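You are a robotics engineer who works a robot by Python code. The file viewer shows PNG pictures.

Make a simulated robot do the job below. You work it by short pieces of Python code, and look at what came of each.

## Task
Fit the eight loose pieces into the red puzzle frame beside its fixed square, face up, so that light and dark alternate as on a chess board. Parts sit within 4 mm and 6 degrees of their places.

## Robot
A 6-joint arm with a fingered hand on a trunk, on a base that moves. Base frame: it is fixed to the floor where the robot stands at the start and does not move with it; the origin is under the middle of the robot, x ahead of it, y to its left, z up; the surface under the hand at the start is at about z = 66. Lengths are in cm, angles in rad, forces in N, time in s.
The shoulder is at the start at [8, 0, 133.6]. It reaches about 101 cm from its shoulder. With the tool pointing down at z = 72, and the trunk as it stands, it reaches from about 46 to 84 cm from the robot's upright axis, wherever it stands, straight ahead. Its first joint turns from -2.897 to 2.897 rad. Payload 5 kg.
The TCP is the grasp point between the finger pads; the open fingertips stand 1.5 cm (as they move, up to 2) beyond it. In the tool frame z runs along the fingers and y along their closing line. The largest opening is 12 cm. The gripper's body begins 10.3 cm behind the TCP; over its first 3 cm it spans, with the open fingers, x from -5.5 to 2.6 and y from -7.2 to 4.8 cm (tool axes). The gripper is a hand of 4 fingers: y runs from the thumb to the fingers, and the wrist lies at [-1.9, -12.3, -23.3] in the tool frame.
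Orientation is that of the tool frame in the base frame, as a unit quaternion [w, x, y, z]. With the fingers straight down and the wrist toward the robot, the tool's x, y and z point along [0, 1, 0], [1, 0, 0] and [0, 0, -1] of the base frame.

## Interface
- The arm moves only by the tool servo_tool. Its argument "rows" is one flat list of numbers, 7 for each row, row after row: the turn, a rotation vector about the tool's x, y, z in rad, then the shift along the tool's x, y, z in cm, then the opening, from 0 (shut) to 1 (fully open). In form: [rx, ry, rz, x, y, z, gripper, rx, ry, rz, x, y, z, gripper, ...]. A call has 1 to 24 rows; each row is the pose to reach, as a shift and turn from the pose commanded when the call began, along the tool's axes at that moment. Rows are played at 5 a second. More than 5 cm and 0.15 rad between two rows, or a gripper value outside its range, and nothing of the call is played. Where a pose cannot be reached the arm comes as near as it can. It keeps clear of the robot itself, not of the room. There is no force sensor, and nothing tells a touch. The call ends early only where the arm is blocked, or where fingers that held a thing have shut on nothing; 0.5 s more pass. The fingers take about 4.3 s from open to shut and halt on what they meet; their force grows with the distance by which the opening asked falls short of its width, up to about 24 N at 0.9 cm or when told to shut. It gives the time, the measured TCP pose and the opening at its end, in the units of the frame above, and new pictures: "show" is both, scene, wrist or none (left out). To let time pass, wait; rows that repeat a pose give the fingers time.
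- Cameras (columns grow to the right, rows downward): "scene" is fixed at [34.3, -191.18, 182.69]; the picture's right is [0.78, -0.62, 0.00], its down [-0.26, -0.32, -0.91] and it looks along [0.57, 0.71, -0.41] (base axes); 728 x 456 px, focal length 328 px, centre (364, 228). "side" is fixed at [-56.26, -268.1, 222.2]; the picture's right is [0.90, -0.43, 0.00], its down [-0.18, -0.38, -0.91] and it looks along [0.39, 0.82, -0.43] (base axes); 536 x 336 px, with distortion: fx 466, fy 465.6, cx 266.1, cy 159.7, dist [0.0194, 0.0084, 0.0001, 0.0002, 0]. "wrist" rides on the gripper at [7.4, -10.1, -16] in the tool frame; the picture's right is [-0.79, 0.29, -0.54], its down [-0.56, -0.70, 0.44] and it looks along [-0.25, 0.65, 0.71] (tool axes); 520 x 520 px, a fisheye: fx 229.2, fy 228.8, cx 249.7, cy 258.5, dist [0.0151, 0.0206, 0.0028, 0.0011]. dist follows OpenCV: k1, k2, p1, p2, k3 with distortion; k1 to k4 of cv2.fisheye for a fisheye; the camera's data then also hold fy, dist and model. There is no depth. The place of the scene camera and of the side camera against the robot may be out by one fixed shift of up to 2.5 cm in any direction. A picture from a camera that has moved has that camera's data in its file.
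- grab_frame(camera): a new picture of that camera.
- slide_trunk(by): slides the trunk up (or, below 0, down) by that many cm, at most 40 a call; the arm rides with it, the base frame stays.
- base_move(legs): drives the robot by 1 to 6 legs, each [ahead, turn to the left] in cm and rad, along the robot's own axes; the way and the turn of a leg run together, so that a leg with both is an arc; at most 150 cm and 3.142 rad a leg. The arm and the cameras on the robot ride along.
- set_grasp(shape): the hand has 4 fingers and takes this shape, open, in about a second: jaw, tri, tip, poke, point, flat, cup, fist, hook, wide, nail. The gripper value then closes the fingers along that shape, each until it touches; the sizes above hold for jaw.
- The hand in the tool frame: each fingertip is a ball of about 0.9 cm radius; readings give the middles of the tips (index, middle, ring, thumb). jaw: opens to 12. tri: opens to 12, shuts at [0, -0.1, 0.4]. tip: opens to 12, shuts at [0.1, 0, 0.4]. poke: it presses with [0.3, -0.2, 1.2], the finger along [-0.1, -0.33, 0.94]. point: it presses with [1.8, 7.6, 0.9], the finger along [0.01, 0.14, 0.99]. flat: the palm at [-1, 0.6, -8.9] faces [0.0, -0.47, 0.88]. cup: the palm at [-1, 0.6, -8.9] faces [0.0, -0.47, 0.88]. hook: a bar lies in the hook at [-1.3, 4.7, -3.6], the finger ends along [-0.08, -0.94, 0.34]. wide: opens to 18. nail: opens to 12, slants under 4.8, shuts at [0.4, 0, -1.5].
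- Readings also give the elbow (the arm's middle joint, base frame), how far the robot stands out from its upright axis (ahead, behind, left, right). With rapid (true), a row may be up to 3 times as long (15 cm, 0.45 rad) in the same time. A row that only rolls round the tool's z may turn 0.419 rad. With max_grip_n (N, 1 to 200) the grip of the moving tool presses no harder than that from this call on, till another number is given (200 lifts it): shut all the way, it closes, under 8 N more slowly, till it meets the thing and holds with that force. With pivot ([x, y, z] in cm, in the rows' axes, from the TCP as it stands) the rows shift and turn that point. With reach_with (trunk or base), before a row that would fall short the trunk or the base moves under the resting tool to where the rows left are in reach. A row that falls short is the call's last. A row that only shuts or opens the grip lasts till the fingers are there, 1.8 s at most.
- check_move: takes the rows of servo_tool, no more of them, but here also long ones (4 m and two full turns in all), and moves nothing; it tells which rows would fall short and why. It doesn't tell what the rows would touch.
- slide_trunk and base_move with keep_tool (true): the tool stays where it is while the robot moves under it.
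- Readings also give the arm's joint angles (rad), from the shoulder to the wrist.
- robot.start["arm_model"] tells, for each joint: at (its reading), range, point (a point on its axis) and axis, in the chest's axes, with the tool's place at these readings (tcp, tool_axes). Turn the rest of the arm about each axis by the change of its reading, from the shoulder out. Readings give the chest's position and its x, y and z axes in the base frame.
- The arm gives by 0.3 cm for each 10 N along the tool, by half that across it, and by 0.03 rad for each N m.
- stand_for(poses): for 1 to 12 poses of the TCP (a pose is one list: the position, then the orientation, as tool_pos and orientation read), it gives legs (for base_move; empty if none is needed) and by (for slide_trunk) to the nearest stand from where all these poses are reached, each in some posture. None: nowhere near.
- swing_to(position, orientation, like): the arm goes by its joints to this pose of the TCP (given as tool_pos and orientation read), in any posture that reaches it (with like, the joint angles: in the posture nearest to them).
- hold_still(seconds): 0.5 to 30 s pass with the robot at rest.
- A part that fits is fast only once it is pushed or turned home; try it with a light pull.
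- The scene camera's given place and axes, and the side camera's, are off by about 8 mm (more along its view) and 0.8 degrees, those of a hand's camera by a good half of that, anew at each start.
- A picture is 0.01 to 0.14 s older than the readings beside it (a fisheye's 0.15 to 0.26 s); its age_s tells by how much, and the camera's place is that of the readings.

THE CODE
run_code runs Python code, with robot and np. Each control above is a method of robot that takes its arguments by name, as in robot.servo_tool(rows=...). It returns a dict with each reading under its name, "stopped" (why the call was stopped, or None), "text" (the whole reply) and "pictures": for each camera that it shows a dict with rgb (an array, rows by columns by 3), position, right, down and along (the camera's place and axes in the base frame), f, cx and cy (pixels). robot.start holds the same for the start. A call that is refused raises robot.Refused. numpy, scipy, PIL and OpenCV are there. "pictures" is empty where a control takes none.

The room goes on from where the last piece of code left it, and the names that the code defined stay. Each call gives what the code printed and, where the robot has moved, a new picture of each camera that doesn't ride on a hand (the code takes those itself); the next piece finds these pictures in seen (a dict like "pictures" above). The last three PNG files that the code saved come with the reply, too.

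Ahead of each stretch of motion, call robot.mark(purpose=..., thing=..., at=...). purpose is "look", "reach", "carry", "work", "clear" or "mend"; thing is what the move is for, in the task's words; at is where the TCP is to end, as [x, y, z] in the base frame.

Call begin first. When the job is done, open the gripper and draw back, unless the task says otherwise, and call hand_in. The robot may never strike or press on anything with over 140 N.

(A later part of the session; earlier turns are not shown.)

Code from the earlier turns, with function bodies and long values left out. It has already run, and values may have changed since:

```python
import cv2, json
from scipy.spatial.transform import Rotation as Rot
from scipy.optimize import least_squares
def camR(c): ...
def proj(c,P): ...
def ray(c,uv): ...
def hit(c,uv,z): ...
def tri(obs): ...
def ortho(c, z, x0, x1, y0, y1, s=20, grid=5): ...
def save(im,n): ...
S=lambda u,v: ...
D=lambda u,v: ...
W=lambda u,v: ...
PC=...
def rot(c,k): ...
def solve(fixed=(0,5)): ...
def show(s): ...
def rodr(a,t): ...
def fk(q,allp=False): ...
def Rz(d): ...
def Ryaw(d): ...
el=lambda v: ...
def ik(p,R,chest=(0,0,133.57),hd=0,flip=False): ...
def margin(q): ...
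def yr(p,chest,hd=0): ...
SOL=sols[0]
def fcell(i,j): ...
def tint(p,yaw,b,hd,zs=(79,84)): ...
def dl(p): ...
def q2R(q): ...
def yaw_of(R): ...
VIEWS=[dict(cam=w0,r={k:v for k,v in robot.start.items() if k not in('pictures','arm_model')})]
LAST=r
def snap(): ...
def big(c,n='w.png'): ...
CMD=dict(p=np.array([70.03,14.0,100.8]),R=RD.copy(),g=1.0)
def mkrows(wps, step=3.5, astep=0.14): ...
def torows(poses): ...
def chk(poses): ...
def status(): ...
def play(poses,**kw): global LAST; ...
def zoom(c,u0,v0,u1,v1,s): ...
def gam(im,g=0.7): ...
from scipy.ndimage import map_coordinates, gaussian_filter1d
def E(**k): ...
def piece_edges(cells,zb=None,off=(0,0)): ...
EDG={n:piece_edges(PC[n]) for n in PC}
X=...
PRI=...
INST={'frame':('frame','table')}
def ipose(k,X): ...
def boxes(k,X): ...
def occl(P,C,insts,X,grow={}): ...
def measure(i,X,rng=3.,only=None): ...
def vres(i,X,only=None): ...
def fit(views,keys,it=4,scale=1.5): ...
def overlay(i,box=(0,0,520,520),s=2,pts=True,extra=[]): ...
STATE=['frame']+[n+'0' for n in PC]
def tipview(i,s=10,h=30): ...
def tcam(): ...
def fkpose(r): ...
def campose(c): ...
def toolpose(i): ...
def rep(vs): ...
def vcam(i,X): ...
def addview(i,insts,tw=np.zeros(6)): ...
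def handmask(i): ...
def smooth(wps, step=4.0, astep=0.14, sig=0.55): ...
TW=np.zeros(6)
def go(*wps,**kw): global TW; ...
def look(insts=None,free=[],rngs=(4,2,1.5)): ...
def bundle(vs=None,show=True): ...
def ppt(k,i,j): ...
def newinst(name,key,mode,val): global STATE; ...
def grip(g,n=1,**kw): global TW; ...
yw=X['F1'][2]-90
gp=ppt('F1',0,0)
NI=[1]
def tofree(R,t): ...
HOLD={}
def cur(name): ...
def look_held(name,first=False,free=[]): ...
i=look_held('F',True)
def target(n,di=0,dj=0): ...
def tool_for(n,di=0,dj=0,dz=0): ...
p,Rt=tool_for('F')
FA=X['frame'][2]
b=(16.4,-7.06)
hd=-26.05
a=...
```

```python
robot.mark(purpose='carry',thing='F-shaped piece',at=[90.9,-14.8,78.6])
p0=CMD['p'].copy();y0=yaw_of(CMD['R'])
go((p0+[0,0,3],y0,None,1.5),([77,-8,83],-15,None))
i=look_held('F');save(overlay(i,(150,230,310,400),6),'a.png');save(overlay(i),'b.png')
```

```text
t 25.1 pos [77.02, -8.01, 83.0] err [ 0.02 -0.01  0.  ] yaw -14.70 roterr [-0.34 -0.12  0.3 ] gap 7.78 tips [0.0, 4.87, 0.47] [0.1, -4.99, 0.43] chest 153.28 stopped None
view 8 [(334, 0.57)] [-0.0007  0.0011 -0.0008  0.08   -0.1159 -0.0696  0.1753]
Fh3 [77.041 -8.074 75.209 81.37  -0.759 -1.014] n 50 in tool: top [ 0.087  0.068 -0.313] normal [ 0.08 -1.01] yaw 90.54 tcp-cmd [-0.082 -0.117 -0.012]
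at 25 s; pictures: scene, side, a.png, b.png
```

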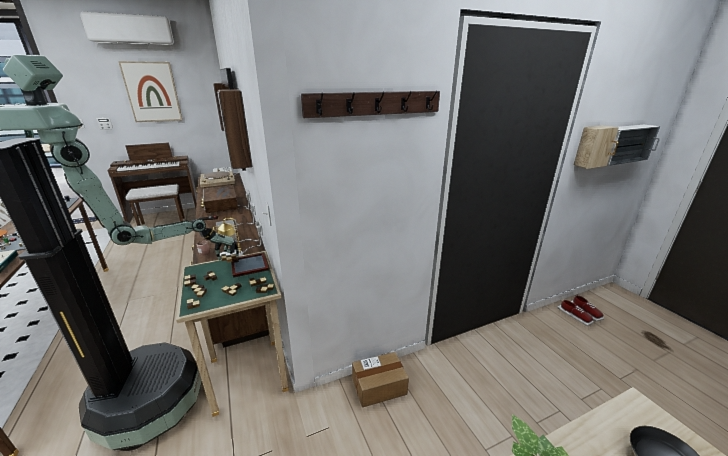

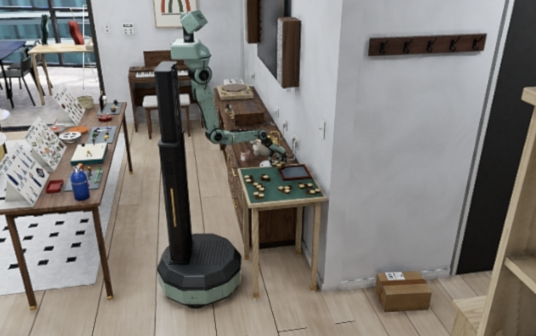

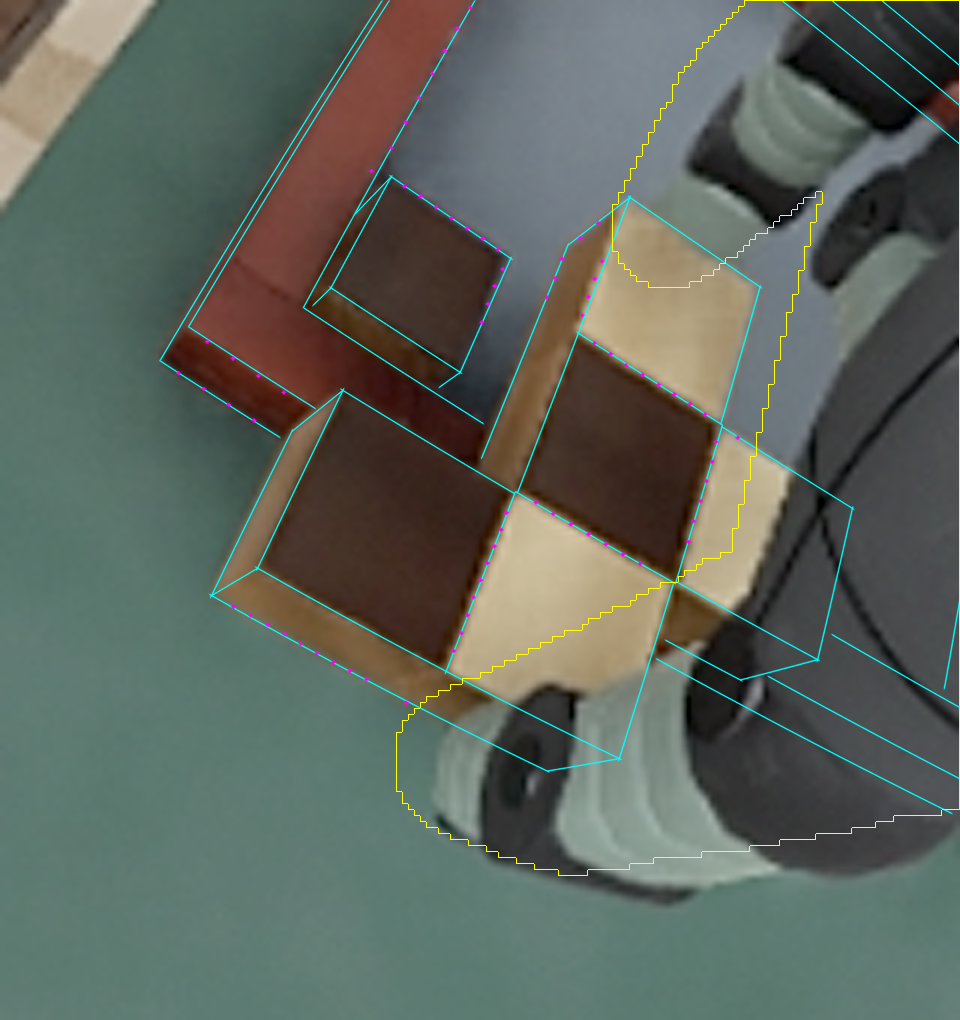

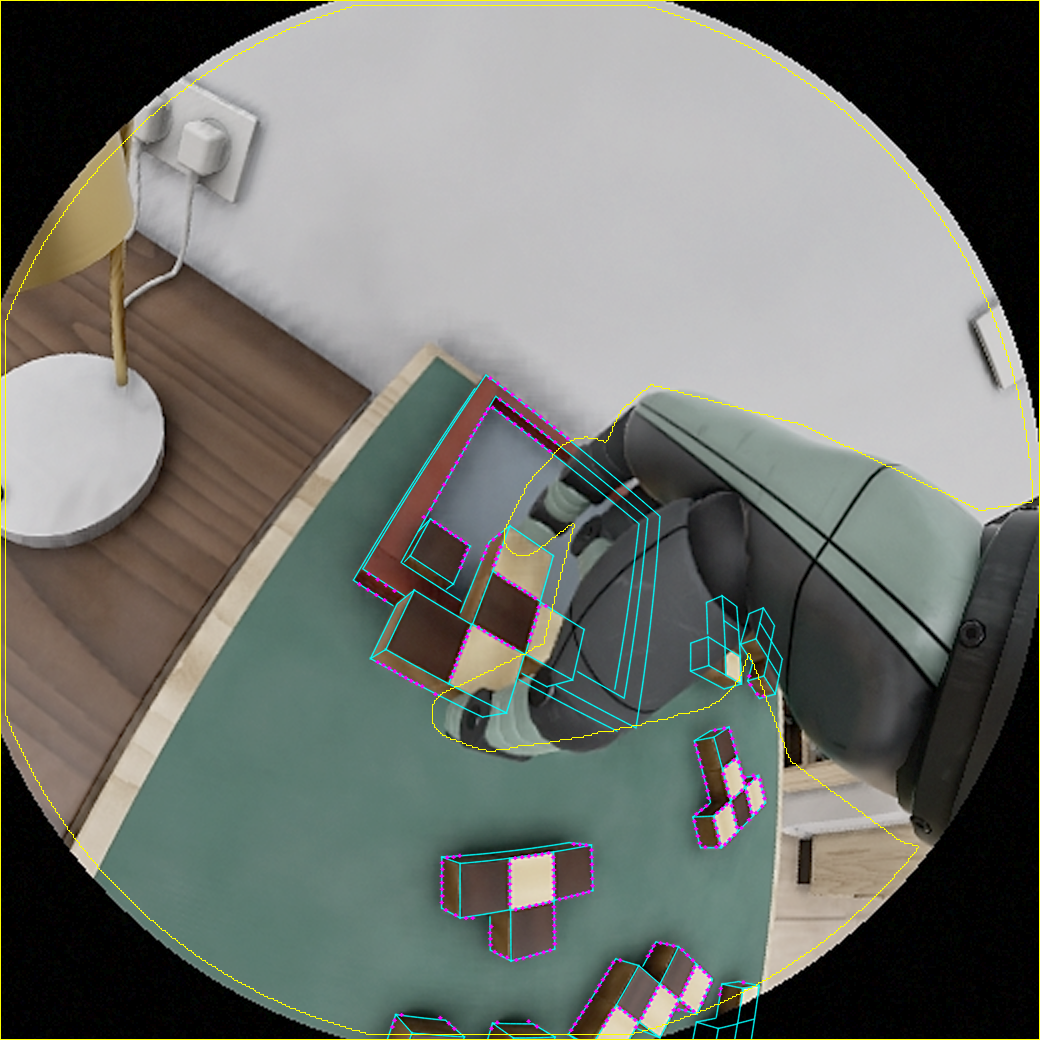

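```python
def handmask(i):
    m=np.zeros((520,520),np.uint8);ft=np.array(VIEWS[i]['r']['fingertips'])
    cv2.fillPoly(m,[(np.array([(620,410),(650,385),(800,425),(980,510),(1040,500),(1040,880),(900,840),(790,760),(745,640),(640,720),(548,650),(560,570),(580,500),(565,465)])/2).astype(np.int32)],1)
    uu,vv=np.meshgrid(np.arange(520),np.arange(520));m[np.hypot(uu-249.7,vv-258.5)>266]=1;m[:3]=1;m[-3:]=1;m[:,:3]=1;m[:,-3:]=1
    sp=[]
    def cap(a,ra,b,rb):
        for t in np.linspace(0,1,8): sp.append(np.r_[a+(b-a)*t,ra+(rb-ra)*t])
    k=(ft[3][1]+7)/5;t1=ft[3]+[0,0.2-1.9*k**.8 if k>0 else .2,-2.6];tb=np.array([0,-4.8,-10.]);t2=(t1+tb)/2+[0,-.6*k,0]
    cap(ft[3],.9,t1,1.2);cap(t1,1.2,t2,1.45);cap(t2,1.45,tb,1.55)
    ib=np.array([1.2,4.2,-6.]);i1=ft[0]*.5+ib*.5+[0,.7,0];cap(ft[0],.85,i1,1.15);cap(i1,1.15,ib,1.3)
    VIEWS[i]['sph']=np.array(sp);return m>0
def hocc(i,P,C):
    p,R=toolpose(i);sp=VIEWS[i]['sph'];S_=sp[:,:3]@R.T+p;d=C-P;d/=np.linalg.norm(d,axis=1,keepdims=True)
    e=S_[None]-P[:,None];t=(e*d[:,None]).sum(2);return ((t>0)&((e**2).sum(2)-t**2<(sp[:,3]+.1)**2)).any(1)
def measure(i,X,rng=3.,only=None):
    v=VIEWS[i];c=vcam(i,X);C=c['position'];im=c['rgb'].astype(np.float32);dims=X['dims'];obs=v.setdefault('obs',{});fine=rng<=1.5
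    for k in (only or v['insts']):
        if k in v.get('skip',[]): continue
        R,t=ipose(k,X);As=[];Ts=[];Ns=[];Ks=[]
        for a,b,n,kind in EDG[INST[k][0]]:
            pa,pb=R@(a@dims)+t,R@(b@dims)+t;nw=R@np.array([n[0],n[1],0.]);vd=R.T@(C-(pa+pb)/2)
            if kind=='ver' and vd[0]*n[0]*vd[1]*n[1]>0: continue
            face=vd[0]*n[0]+vd[1]*n[1]; hpx=face*(2. if kind[0]!='R' else 1.1)/np.linalg.norm(vd)/np.hypot(face,vd[2])*229
            if kind in('bot','Rb') and hpx<3: continue
            if kind in('D','R','L') and -0.3<hpx<(3 if kind!='L' else 2): continue
            if kind in('D','R') and face>0: kind+='f'
            L=np.linalg.norm(proj(c,pa)-proj(c,pb))
            if L<6: continue
            mg=max(2.5/L,0.02 if kind[0]=='R' else .1)
            for s in np.linspace(mg,1-mg,max(2,int(L*(1-2*mg)/(3.5 if kind[0]=='R' else 2.5))+1)):
                As.append(a+(b-a)*s);Ts.append((pb-pa)/np.linalg.norm(pb-pa));Ns.append(nw);Ks.append(kind)
        obs.pop(k,None)
        if not As: continue
        A=np.array(As);T=np.array(Ts);N=np.array(Ns);K=np.array(Ks);P=(A@dims)@R.T+t
        uv=proj(c,P);tg=proj(c,P+.05*T)-uv;tg/=np.linalg.norm(tg,axis=1,keepdims=True);nn=np.stack([-tg[:,1],tg[:,0]],1)
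        nn*=np.sign(((proj(c,P+.05*N)-uv)*nn).sum(1))[:,None]
        ok=~occl(P,C,v['insts'],X)&~occl(P+.2*T,C,v['insts'],X)&~occl(P-.2*T,C,v['insts'],X)&~hocc(i,P,C)
        oth=[q for q in v['insts'] if q!=k];near=occl(P+(C-P)*.002,C,oth,X,{q:.2 for q in oth});isL=np.isin(K,['L','int'])
        ok&=~occl(P+(C-P)*.03,C,oth,X,{q:.17 for q in oth})&(isL|~near)
        for s in(-2,0,2):
            q=np.clip(np.round(uv+s*nn).astype(int),0,519);ok&=~v['mask'][q[:,1],q[:,0]]
        if ok.sum()<3: continue
        A,K,uv,tg,nn,near,isL=A[ok],K[ok],uv[ok],tg[ok],nn[ok],near[ok],isL[ok]
        ss=np.arange(-rng-2.5,rng+2.51,.125)
        G=uv[:,None,None,:]+ss[None,:,None,None]*nn[:,None,None,:]+np.array([-1.2,-.4,.4,1.2])[None,None,:,None]*tg[:,None,None,:]
        pr=np.stack([map_coordinates(im[...,ch],[G[...,1],G[...,0]],order=1,mode='nearest').mean(2) for ch in range(3)],-1)
        dp=gaussian_filter1d(pr,5,axis=1,order=1)*8
        lum=dp[...,:2].mean(2);chrom=dp[...,1]-dp[...,0]
        sc_=np.linalg.norm(dp,axis=2)/1.7;sc_[isL]=-lum[isL]
        if not fine:
            mm=np.isin(K,['D','bot','ver','Rb']);sc_[mm]=(dp[...,1]*.5+chrom*.8)[mm]
            mm=K=='R';sc_[mm]=(chrom*.7+.3*dp[...,1])[mm]
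            mm=K=='Rf';sc_[mm]=-dp[...,0][mm]
        w_=sc_*(np.abs(ss)<=rng)*(1-(0 if fine else .3)*(ss/rng)**2);j=w_.argmax(1);j=np.clip(j,17,len(ss)-18);ar=np.arange(len(j))
        y0,y1,y2=sc_[ar,j-1],sc_[ar,j],sc_[ar,j+1];s=ss[j]+.125*np.clip(.5*(y0-y2)/np.minimum(y0-2*y1+y2,-1e-6),-3,3)
        ci,co=pr[ar,j-14],pr[ar,j+14]
        ok=(y1>np.where(isL,12,5))&(np.abs(s)<rng-.1)
        ok&=np.where(isL,(ci.mean(1)>85)&(ci[:,0]>ci[:,2]+10),(ci[:,0]>ci[:,1])&(ci[:,1]<125))
        con=(ci.mean(1)-co.mean(1))/(ci.mean(1)+co.mean(1)+10)
        sig=np.hypot(np.where(isL,.16,np.where(np.isin(K,['R','D']),.2,.3)),1.8/np.maximum(y1,1))*np.where(near&(K=='L'),1.5,1)
        if ok.sum(): obs[k]=dict(A=A[ok],uv=(uv+s[:,None]*nn)[ok],n=nn[ok],K=K[ok],con=con[ok],sig=sig[ok])
VIEWS[4]['skip']=['F1']
for k in STATE:
    if k not in PRI: PRI[k]=(X[k].copy(),np.array([3,3,20.]))
for i in range(len(VIEWS)): VIEWS[i]['mask']=handmask(i)
for _ in range(2):
    for i in range(len(VIEWS)): measure(i,X,1.5)
    sd_=bundle()
rep(range(len(VIEWS)));print(tcam()['position'],X['bias'],X['Fh3'],sd_['Fh3'],X['Fh2'])
save(overlay(8,(150,230,310,400),6),'a.png')
print('switch',[dl(p:=tri([(vcam(2,X),a),(vcam(8,X),b)])[0]).tolist()+p.round(1).tolist() for a,b in[(W(653,152),W(972,318)),(W(689,183),W(1002,388))]])
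print('socket',dl(tri([(vcam(0,X),W(487,370)),(vcam(8,X),W(258,122))])[0]))
```

```text
dims [ 2.8024  0.0347  1.9195  8.5007 10.063   1.7269  0.6621] [0.0055 0.0022 0.0065 0.0168 0.0199 0.0114 0.0127]
z0 [76.4636] [0.2666]
he [-1.000e-03 -1.000e-04 -6.900e-03 -1.149e-01 -1.290e-01  6.680e-02] [0.0014 0.0012 0.0019 0.1453 0.1208 0.1912]
frame [ 86.1546 -14.8837 -15.651 ] [0.0745 0.0731 0.1506]
dims [ 2.8019  0.0343  1.9182  8.4992 10.0614  1.7269  0.6629] [0.0055 0.0022 0.0065 0.0167 0.0198 0.0114 0.0127]
z0 [76.4666] [0.2666]
he [-1.000e-03 -1.000e-04 -6.900e-03 -1.139e-01 -1.292e-01  6.710e-02] [0.0014 0.0012 0.0019 0.1453 0.1208 0.1912]
frame [ 86.1516 -14.8804 -15.6521] [0.0745 0.073  0.1506]
0 tcp [ 70.08  14.06 100.77] yaw 0.03 vs reading [-0.01  0.02 -0.01] [ 0.02 -0.05  0.05] tool axes [-0.05  0.02 -0.05]
1 tcp [ 69.99  14.09 100.82] yaw 0.04 vs reading [ 0.   -0.08 -0.12] [ 0.11 -0.04  0.08] tool axes [-0.04  0.11 -0.08]
2 tcp [67.    3.2  94.19] yaw -59.11 vs reading [0.13 0.21 0.11] [0.02 0.01 1.22] tool axes [ 0.03  0.   -1.22]
3 tcp [64.96 -1.3  85.19] yaw -107.62 vs reading [-0.01 -0.05  0.07] [0.02 0.01 0.27] tool axes [ 0.02 -0.01 -0.27]
4 tcp [65.33 -1.97 80.28] yaw -109.54 vs reading [0.12 0.1  0.05] [0.01 0.12 0.01] tool axes [-0.03 -0.12 -0.01]
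5 tcp [5.981e+01 2.000e-02 8.051e+01] yaw -109.51 vs reading [ 0.02 -0.02 -0.02] [-0.01 -0.04 -0.08] tool axes [0.   0.04 0.08]
6 tcp [59.59  0.34 78.2 ] yaw -106.91 vs reading [-0.1   0.02  0.1 ] [0.05 0.11 0.08] tool axes [ 0.02 -0.12 -0.08]
7 tcp [59.61  0.35 78.04] yaw -106.91 vs reading [-0.07  0.04 -0.07] [0.1  0.07 0.1 ] tool axes [ 0.07 -0.09 -0.1 ]
8 tcp [76.86 -8.02 83.01] yaw -15.38 vs reading [-0.12  0.03 -0.13] [ 0.01  0.08 -0.7 ] tool axes [ 0.08 -0.01  0.7 ]
[  7.51533057 -10.03858839 -15.99750295] [0.08173134] [76.88035351 -7.99784022 74.9779934  81.43708208 -0.65067889 -0.24121037] [0.05306947 0.05245628 0.18503038 0.26636839 0.25340608 0.23378047] [ 59.66004206   0.32253032 -16.60563546  76.50016126  -0.44876966
  -0.2944456 ]
switch [[100.2, -7.0, 95.5, -31.0, 109.7], [100.0, -14.5, 93.5, -38.3, 109.8]]
socket [101.3  45.1]
at 25 s; pictures: a.png
```

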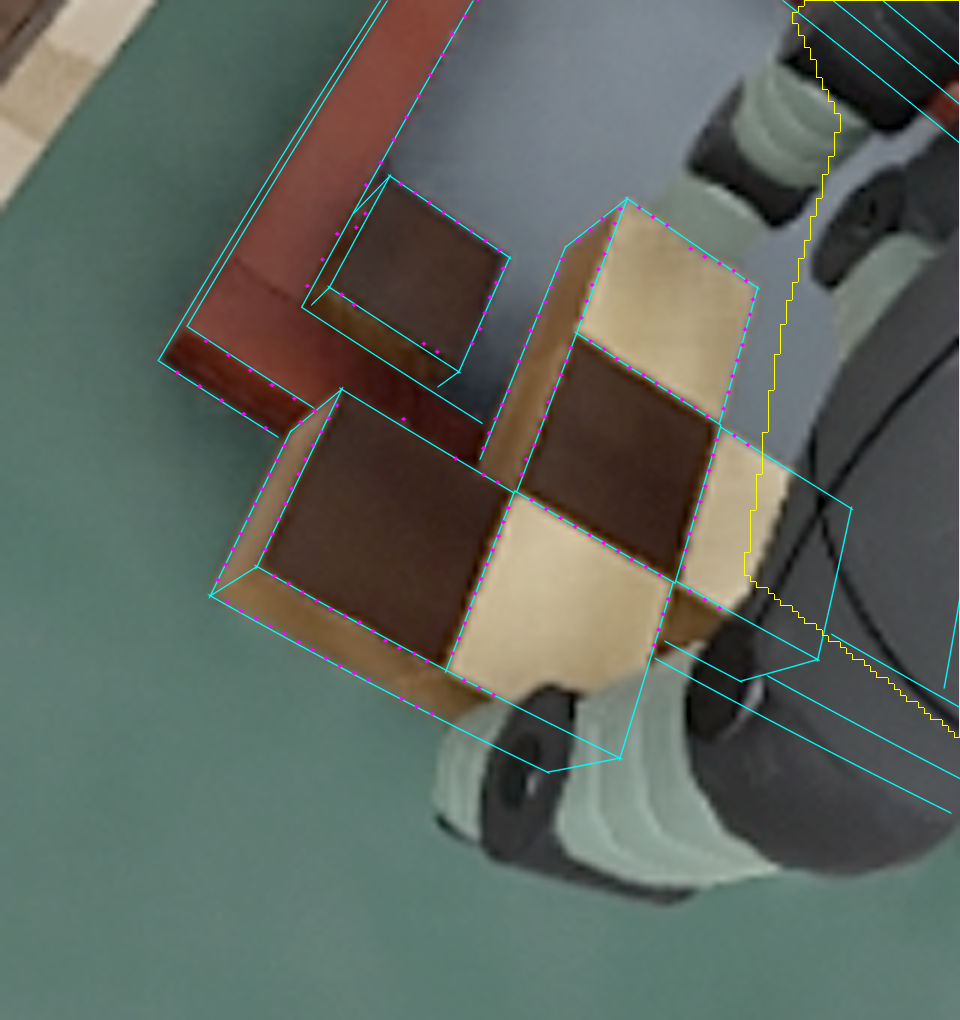

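```python
def trunk(h):
    global LAST
    LAST=robot.slide_trunk(by=float(h-LAST['chest position'][2]),keep_tool=True);status()
def rehold():
    p,Rt=toolpose(HOLD['view']);R,t=ipose(HOLD['key'],X);HOLD.update(R=Rt.T@R,t=Rt.T@(t-p))
rehold();trunk(130.3)
p,Rt=tool_for('F',dz=1.7);print(p,yaw_of(Rt))
if not LAST['stopped']:
    go((p+[0,0,1.8],Rt,None),(p,Rt,None,1.2))
    i=look_held('F');bundle();rehold()
def perr(n,key=None):
    R,t=ipose(key or cur(n),X);Rg,tg=target(n);Rf=Rz(X['frame'][2]);cm=np.r_[np.mean([c[:2] for c in PC[n]],0)*X['dims'][0],0]
    return np.r_[Rf.T@(R@cm+t-Rg@cm-tg),np.degrees(Rf.T@Rot.from_matrix(R@Rg.T).as_rotvec())].round(3)
print(perr('F'));save(overlay(i,(100,180,360,440),4),'a.png')
```

```text
t 28.9 pos [77.04, -8.05, 83.15] err [ 0.04 -0.05  0.15] yaw -14.70 roterr [-0.27 -0.21  0.3 ] gap 7.78 tips [0.0, 4.87, 0.47] [0.1, -4.99, 0.43] chest 130.43 stopped None
[ 90.61793338 -14.68041735  80.40087735] 73.99476702298598
t 32.2 pos [90.63, -14.71, 80.45] err [ 0.01 -0.03  0.05] yaw 73.90 roterr [-0.21  0.14 -0.09] gap 7.78 tips [0.0, 4.87, 0.47] [0.1, -4.99, 0.43] chest 130.44 stopped None
view 9 [(485, 0.8)] [-0.0007  0.0012  0.0009 -0.138  -0.0809  0.0261  0.1841]
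Fh4 [ 90.303 -14.728 163.996  78.987  -0.181   0.284] n 160 in tool: top [ 0.066  0.02  -0.337] normal [ 0.11 -0.27] yaw 90.09 tcp-cmd [-0.25  -0.082  0.167]
dims [ 2.8054  0.0335  1.9208  8.5032 10.056   1.7445  0.6824] [0.0038 0.0021 0.0058 0.0113 0.0132 0.0108 0.0116]
z0 [76.4242] [0.2348]
he [-0.0024  0.0014 -0.0047 -0.1356 -0.1161  0.0493] [0.0009 0.0008 0.0011 0.1286 0.1053 0.1691]
frame [ 86.2405 -14.8174 -15.5017] [0.0364 0.0351 0.0874]
[-0.248 -0.117  1.83  -0.218  0.172 -0.349]
at 32 s; pictures: scene, side, a.png
```

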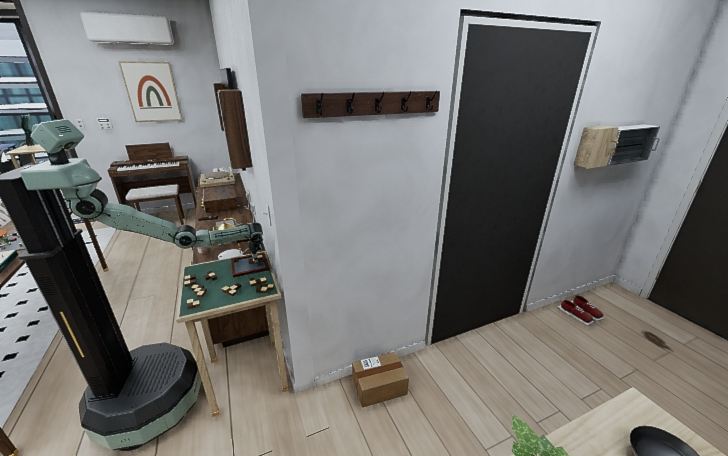

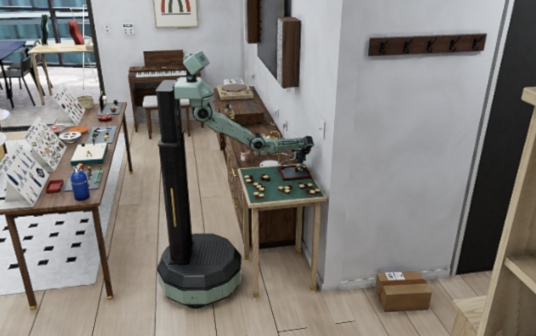

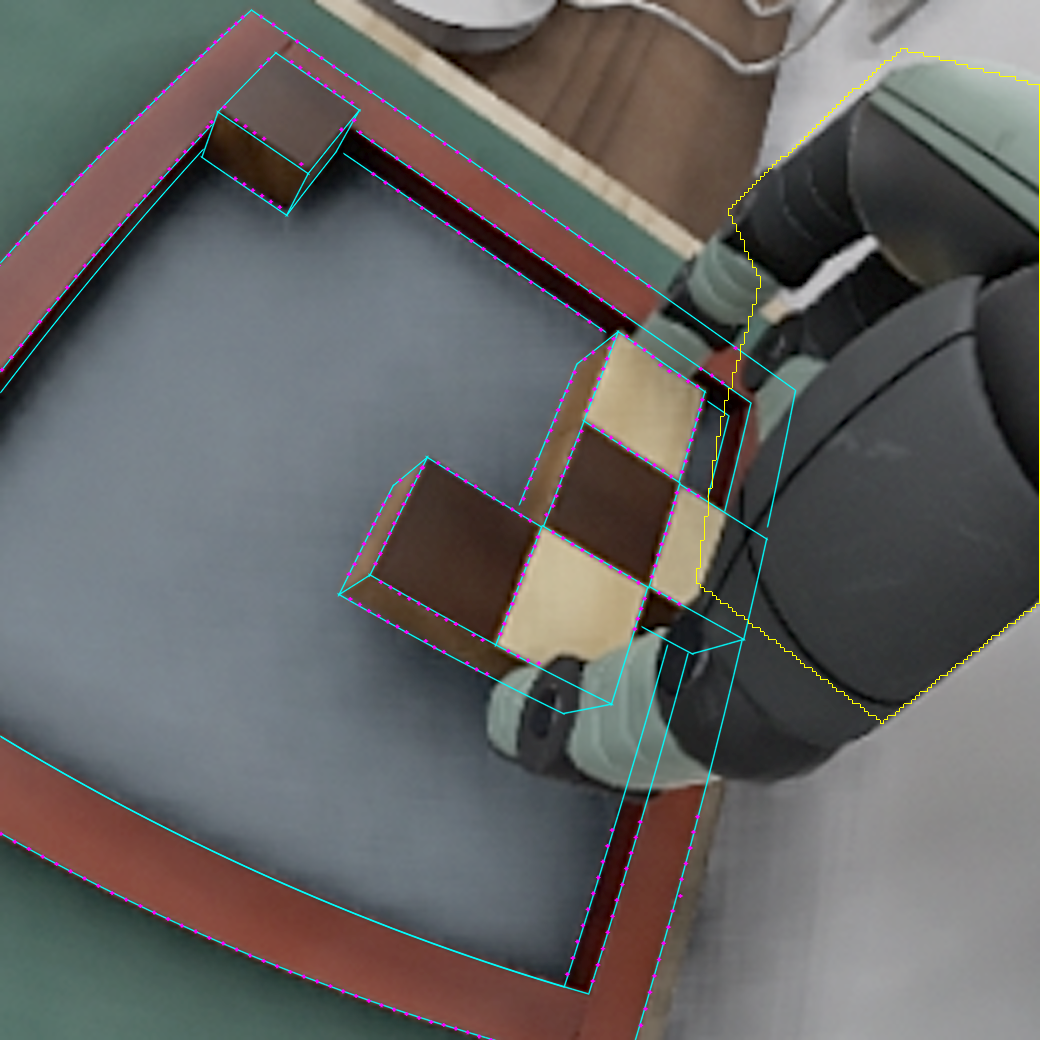

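```python
from scipy.optimize import minimize
OWN={c:n for n in SOL for c in SOL[n][3]};OWN[(0,5)]='#'
def nbrs(n,ax,s):
    return {OWN.get((i+s*(ax==0),j+s*(ax==1)),'wall') for i,j in SOL[n][3]}-{n}
def plan(order,g=.034,wl=.09):
    out={n:[] for n in order};win={n:[] for n in order}
    for ax in(0,1):
        def lims(x,k):
            n=order[k];off={m:x[a] for a,m in enumerate(order[:k])};off['#']=0
            hi=[wl+g if m=='wall' else off[m]+2*g for m in nbrs(n,ax,1) if m=='wall' or m in off]+[.8]
            lo=[-wl-g if m=='wall' else off[m]-2*g for m in nbrs(n,ax,-1) if m=='wall' or m in off]+[-.8]
            return lo,hi
        def cost(x):
            c_=0
            for k in range(8):
                lo,hi=lims(x,k);c_+=sum(np.exp(-(h-l)/.06) for h in hi for l in lo)+.02*(sum(np.exp(-(h-x[k])/.015) for h in hi)+sum(np.exp(-(x[k]-l)/.015) for l in lo))
            return c_
        x=minimize(cost,np.zeros(8),method='Nelder-Mead',options=dict(maxiter=20000,initial_simplex=np.vstack([np.zeros(8),.02*np.eye(8)]),xatol=1e-4,fatol=1e-7)).x
        for k,n in enumerate(order):
            lo,hi=lims(x,k);out[n].append(round(float(x[k]),3));win[n].append(round(float(min(hi)-max(lo)),2))
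    return out,win
for o in(['F','T4','U','V','T5','L','S','W'],['F','T4','U','V','T5','S','L','W'],['F','T4','U','V','T5','W','L','S'],['F','T4','U','V','T5','S','W','L'],['F','T4','U','T5','W','L','S','V']):
    a,b_=plan(o);print(a,'\n   ',b_)
```

```text
{'F': [0.011, -0.004], 'T4': [0.09, 0.047], 'U': [0.055, 0.102], 'V': [-0.06, 0.06], 'T5': [0.059, 0.091], 'L': [-0.107, -0.112], 'S': [-0.103, -0.027], 'W': [-0.042, -0.03]} 
    {'F': [0.92, 1.6], 'T4': [0.18, 0.19], 'U': [0.14, 0.2], 'V': [0.87, 0.87], 'T5': [0.21, 0.2], 'L': [0.92, 0.92], 'S': [0.25, 0.31], 'W': [0.25, 0.19]}
{'F': [0.021, -0.004], 'T4': [0.1, 0.048], 'U': [0.063, 0.102], 'V': [-0.058, 0.06], 'T5': [0.063, 0.089], 'S': [-0.025, 0.093], 'L': [-0.101, -0.109], 'W': [-0.003, -0.03]} 
    {'F': [0.92, 1.6], 'T4': [0.17, 0.19], 'U': [0.14, 0.2], 'V': [0.87, 0.87], 'T5': [0.22, 0.2], 'S': [0.25, 0.93], 'L': [0.17, 0.28], 'W': [0.18, 0.19]}
{'F': [0.012, -0.005], 'T4': [0.062, 0.043], 'U': [0.056, 0.102], 'V': [-0.06, 0.06], 'T5': [0.06, 0.089], 'W': [0.067, 0.042], 'L': [-0.098, -0.096], 'S': [-0.001, -0.011]} 
    {'F': [0.92, 1.6], 'T4': [0.18, 0.19], 'U': [0.14, 0.2], 'V': [0.87, 0.87], 'T5': [0.21, 0.2], 'W': [0.88, 0.19], 'L': [0.26, 0.23], 'S': [0.25, 0.29]}
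{'F': [0.022, -0.005], 'T4': [0.098, 0.043], 'U': [0.063, 0.102], 'V': [-0.058, 0.06], 'T5': [0.063, 0.086], 'S': [-0.025, 0.092], 'W': [0.063, 0.042], 'L': [-0.04, -0.007]} 
    {'F': [0.92, 1.6], 'T4': [0.17, 0.19], 'U': [0.14, 0.2], 'V': [0.87, 0.87], 'T5': [0.22, 0.2], 'S': [0.25, 0.93], 'W': [0.18, 0.19], 'L': [0.17, 0.23]}
{'F': [0.009, 0.001], 'T4': [0.06, 0.047], 'U': [0.04, 0.102], 'T5': [0.072, -0.02], 'W': [0.065, 0.027], 'L': [-0.097, -0.111], 'S': [0.001, -0.151], 'V': [0.036, -0.01]} 
    {'F': [0.92, 1.6], 'T4': [0.18, 0.19], 'U': [0.14, 0.19], 'T5': [0.88, 0.19], 'W': [0.88, 0.17], 'L': [0.26, 0.22], 'S': [0.26, 0.23], 'V': [0.21, 0.16]}
at 32 s; pictures: none, as the robot has not moved
```

```python
def corr(n,di=0,dj=0,dz=0,tilt=1.,dyaw=0):
    # command that brings the held piece from its last measured pose to its place (+ offsets)
    v=VIEWS[HOLD['view']];e=perr(n,HOLD['key']);Rf=Rz(X['frame'][2]);R,t=ipose(HOLD['key'],X)
    cm=R@np.r_[np.mean([c[:2] for c in PC[n]],0)*X['dims'][0],0]+t;p,_=toolpose(HOLD['view'])
    dR=Rot.from_rotvec(-Rf@np.radians(e[3:]*[tilt,tilt,1]-[0,0,dyaw])).as_matrix()
    pn=cm+Rf@(np.array([di,dj,dz])-e[:3])+dR@(p-cm)
    return v['cmd']['p']+pn-p,dR@v['cmd']['R']
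p1,R1=corr('F',-.1,0,1.2);p2,R2=corr('F',-.02,0,.22)
go((p1,R1,None,.8),(p2,R2,None,.6))
i=look_held('F');print(perr('F'))
```

```text
t 33.6 pos [90.84, -14.67, 78.92] err [-0.02 -0.04  0.13] yaw 74.37 roterr [-0.33 -0.1   0.03] gap 7.78 tips [0.0, 4.87, 0.47] [0.1, -4.99, 0.43] chest 130.44 stopped None
view 10 [(497, 0.85)] [-0.0005  0.0008 -0.0001 -0.053  -0.0266 -0.0569 -0.0868]
Fh5 [ 90.685 -14.65  164.556  77.248  -0.297  -0.242] n 145 in tool: top [ 0.105  0.023 -0.316] normal [ 0.26 -0.07] yaw 90.22 tcp-cmd [-0.089 -0.061  0.06 ]
[ 0.03  -0.054  0.144 -0.222 -0.312  0.057]
at 34 s; pictures: scene, side
```

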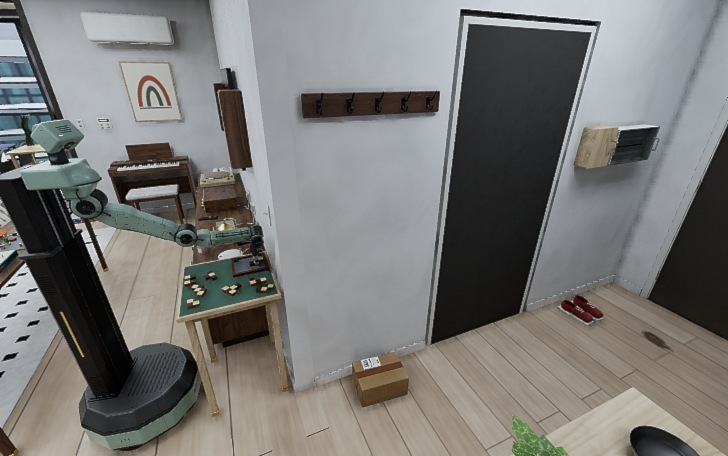

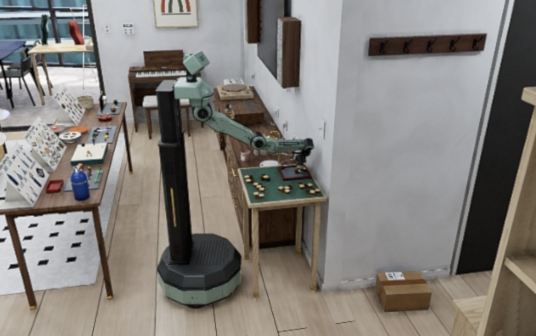

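```python
def remeasure(vs=None):
    for i in (vs or range(len(VIEWS))): measure(i,X,1.5)
def resrep(i):
    r=vres(i,X);o=VIEWS[i]['obs'];K=np.concatenate([o[k]['K'] for k in o]);sg=np.concatenate([o[k]['sig'] for k in o])
    print(i,'%.2f'%(1.48*np.median(abs(r))),{str(k):(int((K==k).sum()),round(float(np.median((r*sg)[K==k])),2)) for k in sorted(set(K))})
def resim(i,box=(0,0,520,520),s=2,mag=15):
    im=gam(zoom(VIEWS[i]['cam'],*box,s)).copy();o=VIEWS[i]['obs'];cat=lambda n:np.concatenate([o[k][n] for k in o]);r=vres(i,X)*cat('sig')
    for u,n,e in zip(cat('uv'),cat('n'),r):
        a=(u-box[:2]+.5)*s;b=a+n*np.clip(e,-.8,.8)*mag*s;cv2.line(im,tuple(map(int,a)),tuple(map(int,b)),(0,255,255),1,cv2.LINE_AA)
    return im
remeasure();bundle();print(perr('F'),perr('F','Fh4'));[resrep(i) for i in(3,6,8,9,10)]
PRI['intr']=(np.zeros(4),np.array([1.]*4));bundle();remeasure();sd_=bundle();print(X['intr'],sd_['intr'],perr('F'),perr('F','Fh4'));[resrep(i) for i in(3,6,8,9,10)]
save(resim(10,(0,120,400,520),3),'a.png');rep(range(len(VIEWS)))
```

```text
dims [ 2.8081  0.0348  1.9244  8.5008 10.0457  1.7624  0.7037] [0.0034 0.0019 0.0055 0.0101 0.0118 0.01   0.0104]
z0 [76.4427] [0.2126]
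he [-0.0025  0.0015 -0.0044 -0.1302 -0.1309  0.0334] [0.0008 0.0007 0.001  0.1169 0.0954 0.1534]
frame [ 86.2521 -14.8055 -15.4915] [0.0289 0.0279 0.0779]
[ 0.032 -0.039  0.115 -0.228 -0.312  0.056] [-0.247 -0.103  1.799 -0.215  0.172 -0.35 ]
3 0.63 {'D': (68, 0.02), 'Df': (77, -0.18), 'L': (137, 0.08), 'R': (117, 0.03), 'Rb': (52, 0.08), 'Rf': (54, 0.04), 'bot': (124, -0.04), 'int': (93, -0.02), 'ver': (34, -0.13)}
6 0.80 {'D': (77, 0.01), 'Df': (97, -0.05), 'L': (141, 0.07), 'R': (72, 0.05), 'Rb': (82, -0.02), 'Rf': (80, 0.12), 'bot': (107, 0.02), 'int': (106, -0.02), 'ver': (47, -0.16)}
8 0.77 {'D': (72, -0.02), 'Df': (88, 0.02), 'L': (93, -0.01), 'R': (39, -0.0), 'Rb': (16, -0.03), 'Rf': (16, 0.1), 'bot': (109, -0.11), 'int': (102, -0.07), 'ver': (34, -0.23)}
9 0.72 {'D': (22, 0.11), 'Df': (49, 0.04), 'L': (38, -0.01), 'R': (177, -0.02), 'Rb': (30, 0.18), 'Rf': (79, -0.08), 'bot': (43, -0.19), 'int': (40, -0.15), 'ver': (10, -0.2)}
10 0.75 {'D': (23, 0.11), 'Df': (46, -0.16), 'L': (38, -0.01), 'R': (186, -0.02), 'Rb': (35, 0.18), 'Rf': (80, -0.13), 'bot': (36, -0.21), 'int': (40, -0.14), 'ver': (13, -0.24)}
dims [ 2.8077  0.0355  1.9247  8.5038 10.0467  1.7621  0.7026] [0.0038 0.002  0.0057 0.0108 0.0126 0.0101 0.0104]
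z0 [76.4391] [0.2126]
he [-0.0034  0.0036 -0.0052 -0.1409 -0.1288  0.0383] [0.0015 0.0012 0.0011 0.1174 0.0963 0.1537]
frame [ 86.2556 -14.7992 -15.5144] [0.0293 0.0281 0.079 ]
dims [ 2.8078  0.0356  1.925   8.5041 10.047   1.7617  0.7019] [0.0038 0.002  0.0057 0.0108 0.0126 0.0102 0.0105]
z0 [76.4392] [0.2126]
he [-0.0034  0.0036 -0.0051 -0.1407 -0.129   0.0379] [0.0015 0.0012 0.0011 0.1174 0.0963 0.1537]
frame [ 86.2565 -14.7992 -15.511 ] [0.0293 0.0281 0.0791]
[-0.12032333  2.606484   -0.56448206 -0.25386378] [0.1402708  0.6979384  0.29817541 0.36136898] [ 0.032 -0.049  0.128 -0.233 -0.363 -0.003] [-0.246 -0.112  1.811 -0.213  0.129 -0.404]
3 0.64 {'D': (68, 0.01), 'Df': (78, -0.19), 'L': (137, 0.08), 'R': (117, 0.03), 'Rb': (52, 0.07), 'Rf': (54, 0.05), 'bot': (125, -0.04), 'int': (93, -0.01), 'ver': (34, -0.12)}
6 0.81 {'D': (77, 0.02), 'Df': (98, -0.01), 'L': (141, 0.07), 'R': (72, 0.05), 'Rb': (82, -0.02), 'Rf': (80, 0.14), 'bot': (107, 0.02), 'int': (106, -0.03), 'ver': (47, -0.15)}
8 0.74 {'D': (73, -0.01), 'Df': (88, 0.04), 'L': (94, -0.01), 'R': (39, 0.01), 'Rb': (16, -0.01), 'Rf': (16, 0.11), 'bot': (110, -0.08), 'int': (102, -0.06), 'ver': (34, -0.23)}
9 0.69 {'D': (22, 0.12), 'Df': (49, 0.02), 'L': (38, -0.01), 'R': (177, -0.02), 'Rb': (30, 0.19), 'Rf': (79, -0.08), 'bot': (42, -0.2), 'int': (40, -0.15), 'ver': (11, -0.23)}
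10 0.74 {'D': (22, 0.14), 'Df': (47, -0.18), 'L': (38, -0.01), 'R': (186, -0.03), 'Rb': (35, 0.2), 'Rf': (80, -0.14), 'bot': (36, -0.2), 'int': (40, -0.14), 'ver': (13, -0.25)}
0 tcp [ 70.07  14.04 100.78] yaw 0.01 vs reading [-0.02  0.01 -0.  ] [ 0.03 -0.03  0.02] tool axes [-0.03  0.03 -0.02]
1 tcp [ 69.98  14.07 100.83] yaw 0.01 vs reading [-0.01 -0.09 -0.11] [ 0.12 -0.03  0.05] tool axes [-0.03  0.12 -0.05]
2 tcp [66.99  3.2  94.21] yaw -59.06 vs reading [0.11 0.21 0.14] [0.02 0.01 1.26] tool axes [ 0.02  0.   -1.26]
3 tcp [64.96 -1.29 85.18] yaw -107.59 vs reading [-0.02 -0.03  0.06] [0.   0.02 0.3 ] tool axes [-0.   -0.02 -0.3 ]
4 tcp [65.34 -1.96 80.26] yaw -109.52 vs reading [0.13 0.11 0.03] [-0.01  0.13  0.04] tool axes [-0.05 -0.12 -0.04]
5 tcp [5.981e+01 2.000e-02 8.051e+01] yaw -109.49 vs reading [ 0.02 -0.02 -0.02] [-0.01 -0.02 -0.06] tool axes [-0.01  0.02  0.06]
6 tcp [59.59  0.33 78.2 ] yaw -106.89 vs reading [-0.1   0.02  0.1 ] [0.05 0.12 0.1 ] tool axes [ 0.02 -0.13 -0.1 ]
7 tcp [59.6   0.34 78.04] yaw -106.89 vs reading [-0.07  0.04 -0.07] [0.1  0.07 0.11] tool axes [ 0.07 -0.1  -0.11]
8 tcp [76.91 -8.02 83.03] yaw -15.38 vs reading [-0.07  0.04 -0.1 ] [ 0.05  0.07 -0.71] tool axes [0.08 0.03 0.71]
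9 tcp [ 90.53 -14.67  80.56] yaw 73.86 vs reading [ 0.05 -0.07  0.08] [-0.05 -0.   -0.03] tool axes [ 0.05 -0.02  0.03]
10 tcp [ 90.8  -14.68  78.86] yaw 74.31 vs reading [-0.05 -0.1  -0.12] [-0.11 -0.02 -0.01] tool axes [ 0.1  -0.05  0.01]
at 34 s; pictures: a.png
```

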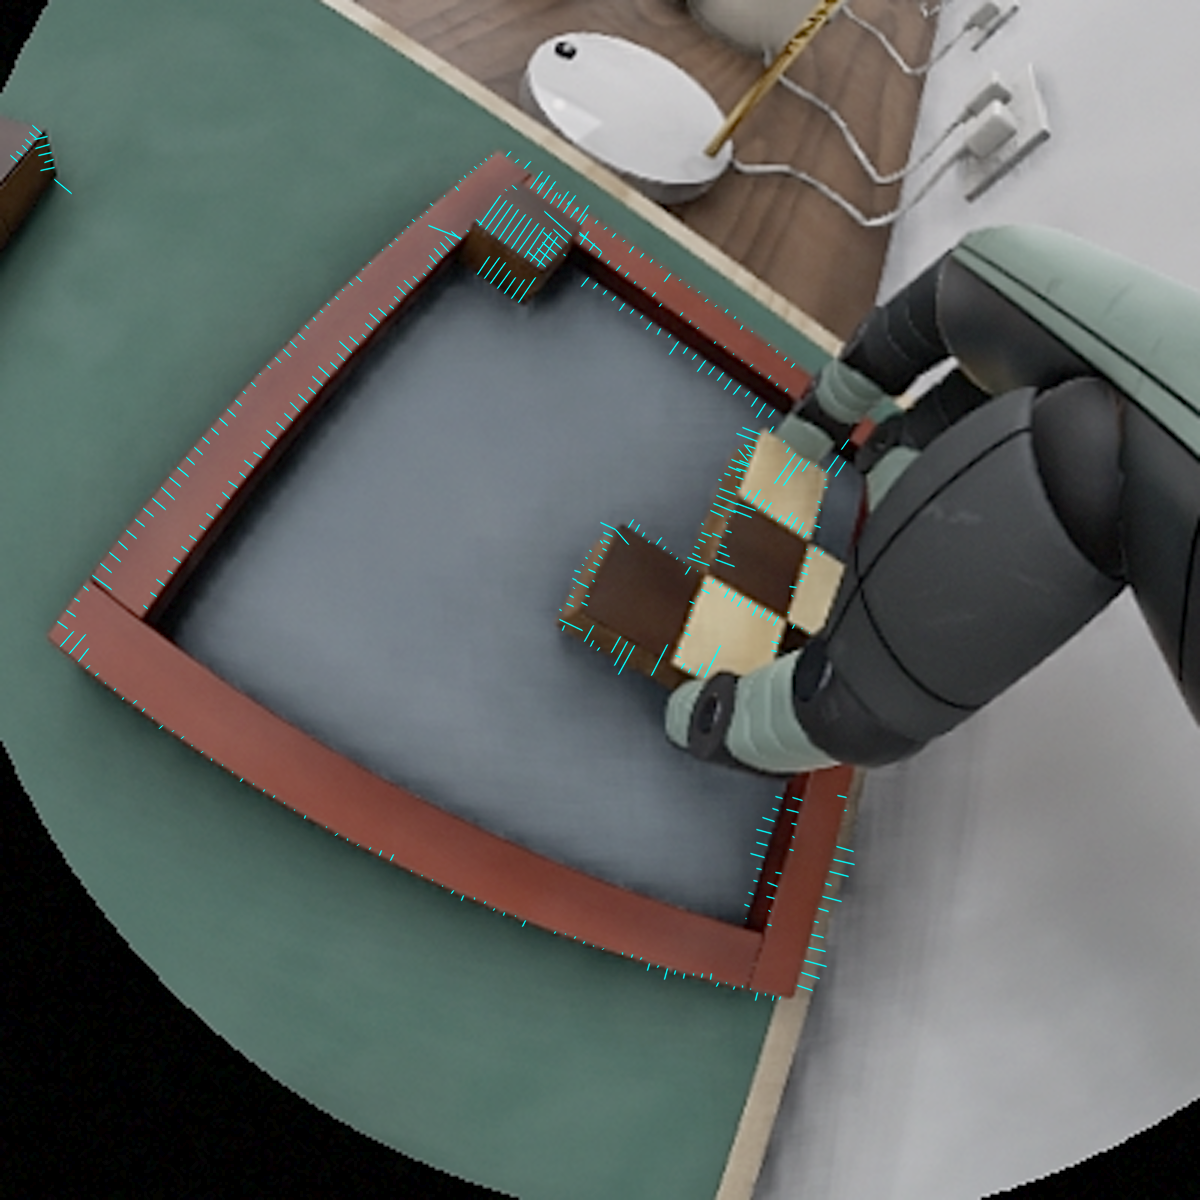

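```python
DN=['c','g','H','wi','wo','zw','zf','gb','gi','gf','Hf','gd']
X['dims']=np.r_[X['dims'],.05,0.,.05,0.,.035];PRI['intr']=(np.zeros(4),np.array([.1,.3,.3,.3]))
def piece_edges(cells,fixed=False):
    zb=E(zf=1) if fixed else E();off=(-2.5,2.5) if fixed else (0,0)
    cs={(i,j):l for i,j,l in cells};out=[]
    def P(x,gx,y,gy,top,g): return np.array([E(c=x+off[0],gf=gx*fixed,**{g:gx}),E(c=y+off[1],gf=gy*fixed,**{g:gy}),zb+E(H=top,Hf=top*fixed)])
    for (i,j),l in cs.items():
        for di,dj in((1,0),(0,1),(-1,0),(0,-1)):
            ti,tj=-dj,di
            a=(i+di/2-ti/2,j+dj/2-tj/2);b=(i+di/2+ti/2,j+dj/2+tj/2)
            if (i+di,j+dj) in cs:
                if l: out.append((P(a[0],-di,a[1],-dj,1,'gi'),P(b[0],-di,b[1],-dj,1,'gi'),(di,dj),'int'))
            else:
                g='g' if l else 'gd'
                out.append((P(a[0],-di,a[1],-dj,1,g),P(b[0],-di,b[1],-dj,1,g),(di,dj),'L' if l else 'D'))
                out.append((P(a[0],-di,a[1],-dj,0,'gb'),P(b[0],-di,b[1],-dj,0,'gb'),(di,dj),'bot'))
                if (i+ti,j+tj) not in cs: out.append((P(b[0],-di-ti,b[1],-dj-tj,0,'gb'),P(b[0],-di-ti,b[1],-dj-tj,1,'gb'),(di+ti,dj+tj),'ver'))
    return out
EDG={n:piece_edges(PC[n]) for n in PC};fe=[]
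for di,dj in((1,0),(0,1),(-1,0),(0,-1)):
    ti,tj=-dj,di
    for wn,zz,sg,kind in(('wi',E(zw=1),-1,'R'),('wi',E(zf=1),-1,'Rb'),('wo',E(zw=1),1,'R'),('wo',E(),1,'Rb')):
        fe.append((np.array([E(**{wn:di-ti}),E(**{wn:dj-tj}),zz]),np.array([E(**{wn:di+ti}),E(**{wn:dj+tj}),zz]),(sg*di,sg*dj),kind))
EDG['frame']=fe+piece_edges([(0,0,0)],True)
def boxes(k,X):
    c,g,H,wi,wo,zw,zf,gb,gi,gf,Hf,gd=X['dims'];sh=INST[k][0];g=max(g,gb,gd)
    if sh=='frame': g+=gf;return [([wi,-wo,0],[wo,wo,zw]),([-wo,-wo,0],[-wi,wo,zw]),([-wo,wi,0],[wo,wo,zw]),([-wo,-wo,0],[wo,-wi,zw]),([-3*c+g,2*c+g,zf],[-2*c-g,3*c-g,zf+H+Hf])]
    cs={(i,j) for i,j,l in PC[sh]};out=[]
    for i,j in cs:
        for a,b in((i+1,j),(i,j+1)):
            if (a,b) in cs: out.append(([(i-.5)*c+g,(j-.5)*c+g,0],[(a+.5)*c-g,(b+.5)*c-g,H]))
    return out
for _ in range(2): remeasure();sd_=bundle(show=_)
print(X['intr'],X['bias'],perr('F'),perr('F','Fh4'));[resrep(i) for i in(3,6,8,9,10)]
for k,i in(('F1',6),('Fh2',7),('Fh3',8),('Fh4',9),('Fh5',10)):
    p,Rt=toolpose(i);R,t=ipose(k,X);print(k,(Rt.T@(t+R[:,2]*X['dims'][2]-p)).round(3),np.degrees((Rt.T@R)[:2,2]).round(2),(X[k][2]-yaw_of(Rt)).round(2))
```

```text
dims [ 2.8149  0.039   1.9371  8.5119 10.0494  1.7698  0.6759  0.0637  0.0213
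 -0.022   0.046   0.0482] [0.0036 0.0028 0.0069 0.0104 0.0122 0.0102 0.0113 0.004  0.0026 0.0049
 0.0125 0.003 ]
z0 [76.4338] [0.2126]
he [-0.0031  0.0032 -0.0042 -0.1426 -0.1342  0.0341] [0.0011 0.001  0.001  0.117  0.0957 0.1535]
frame [ 86.2536 -14.8029 -15.4773] [0.0291 0.028  0.0783]
[-0.01406169  0.40621108 -0.47559295 -0.17918424] [0.13794209] [ 0.001 -0.054  0.147 -0.483 -0.231 -0.093] [-0.28  -0.128  1.847 -0.554  0.217 -0.47 ]
3 0.56 {'D': (68, 0.01), 'Df': (78, -0.16), 'L': (138, 0.04), 'R': (117, 0.01), 'Rb': (52, 0.02), 'Rf': (54, 0.07), 'bot': (124, 0.04), 'int': (95, 0.03), 'ver': (31, 0.04)}
6 0.71 {'D': (77, 0.01), 'Df': (98, 0.05), 'L': (141, 0.04), 'R': (72, 0.06), 'Rb': (81, -0.08), 'Rf': (80, 0.13), 'bot': (106, 0.06), 'int': (108, 0.02), 'ver': (46, 0.03)}
8 0.70 {'D': (72, -0.0), 'Df': (88, 0.04), 'L': (94, -0.0), 'R': (39, 0.01), 'Rb': (16, -0.08), 'Rf': (16, 0.12), 'bot': (110, -0.03), 'int': (102, -0.0), 'ver': (34, -0.01)}
9 0.62 {'D': (22, 0.01), 'Df': (49, 0.01), 'L': (38, 0.03), 'R': (177, -0.02), 'Rb': (30, 0.09), 'Rf': (79, -0.09), 'bot': (42, -0.1), 'int': (40, -0.04), 'ver': (13, 0.02)}
10 0.62 {'D': (21, 0.06), 'Df': (46, -0.14), 'L': (38, 0.01), 'R': (186, -0.02), 'Rb': (36, 0.09), 'Rf': (80, -0.14), 'bot': (37, -0.13), 'int': (40, -0.05), 'ver': (13, -0.02)}
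F1 [ 0.076 -0.113 -0.162] [-0.14  0.28] 89.98
Fh2 [ 0.104  0.008 -0.368] [-0.26  0.2 ] 90.4
Fh3 [ 0.108  0.009 -0.343] [0.36 0.11] 90.49
Fh4 [ 0.126  0.031 -0.329] [0.09 0.07] 90.17
Fh5 [ 0.124  0.035 -0.326] [0.17 0.2 ] 90.09
at 34 s; pictures: none, as the robot has not moved
```

```python
def step(p,R,n=2):
    global TW
    a,Ra=CMD['p'].copy(),CMD['R'];rv=Rot.from_matrix(Ra.T@R).as_rotvec();TW=np.r_[0,0,0,(a-p)*.3]
    return play([(a+(p-a)*t,Ra@Rot.from_rotvec(rv*t).as_matrix(),CMD['g']) for t in np.sin(np.linspace(0,np.pi/2,n+1)[1:])])
def look_placed(n,mode='frame',free=[]):
    NI[0]+=1;key=n+'p%d'%NI[0];v=X[cur(n)]
    newinst(n,key,mode,v[:3] if mode=='frame' else [*v[:3],X['z0'][0]+X['dims'][6],0,0]);PRI[key]=(X[key].copy(),np.array([.5,.5,5,.5,5,5])[:len(X[key])])
    i=look(free=[key]+free,rngs=(4,3,2,1.5));print(key,perr(n),'n',len(VIEWS[i]['obs'][key]['K']));return i
step(*corr('F',0,0,-.03,tilt=.5))
robot.mark(purpose='clear',thing='F-shaped piece',at=[*map(float,CMD['p'][:2]),82.5])
grip(.73)
i=look_placed('F');save(overlay(i,(150,230,310,400),6),'a.png')
```

```text
t 34.1 pos [90.79, -14.74, 78.78] err [-0.08 -0.15  0.16] yaw 74.37 roterr [-0.59 -0.15 -0.07] gap 7.77 tips [0.0, 4.87, 0.47] [0.1, -4.99, 0.43] chest 130.44 stopped None
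t 35.6 pos [90.87, -14.53, 78.69] err [-0.    0.06  0.07] yaw 74.37 roterr [-0.59 -0.15 -0.07] gap 8.72 tips [-0.04, 5.31, 0.46] [0.01, -5.39, 0.43] chest 130.44 stopped None
view 11 [(507, 0.61)] [-0.0003  0.001   0.      0.0293 -0.0651 -0.0378  0.05  ]
Fp6 [ 0.022  0.     0.     0.     0.    -0.04 ] n 155
at 36 s; pictures: scene, side, a.png
```

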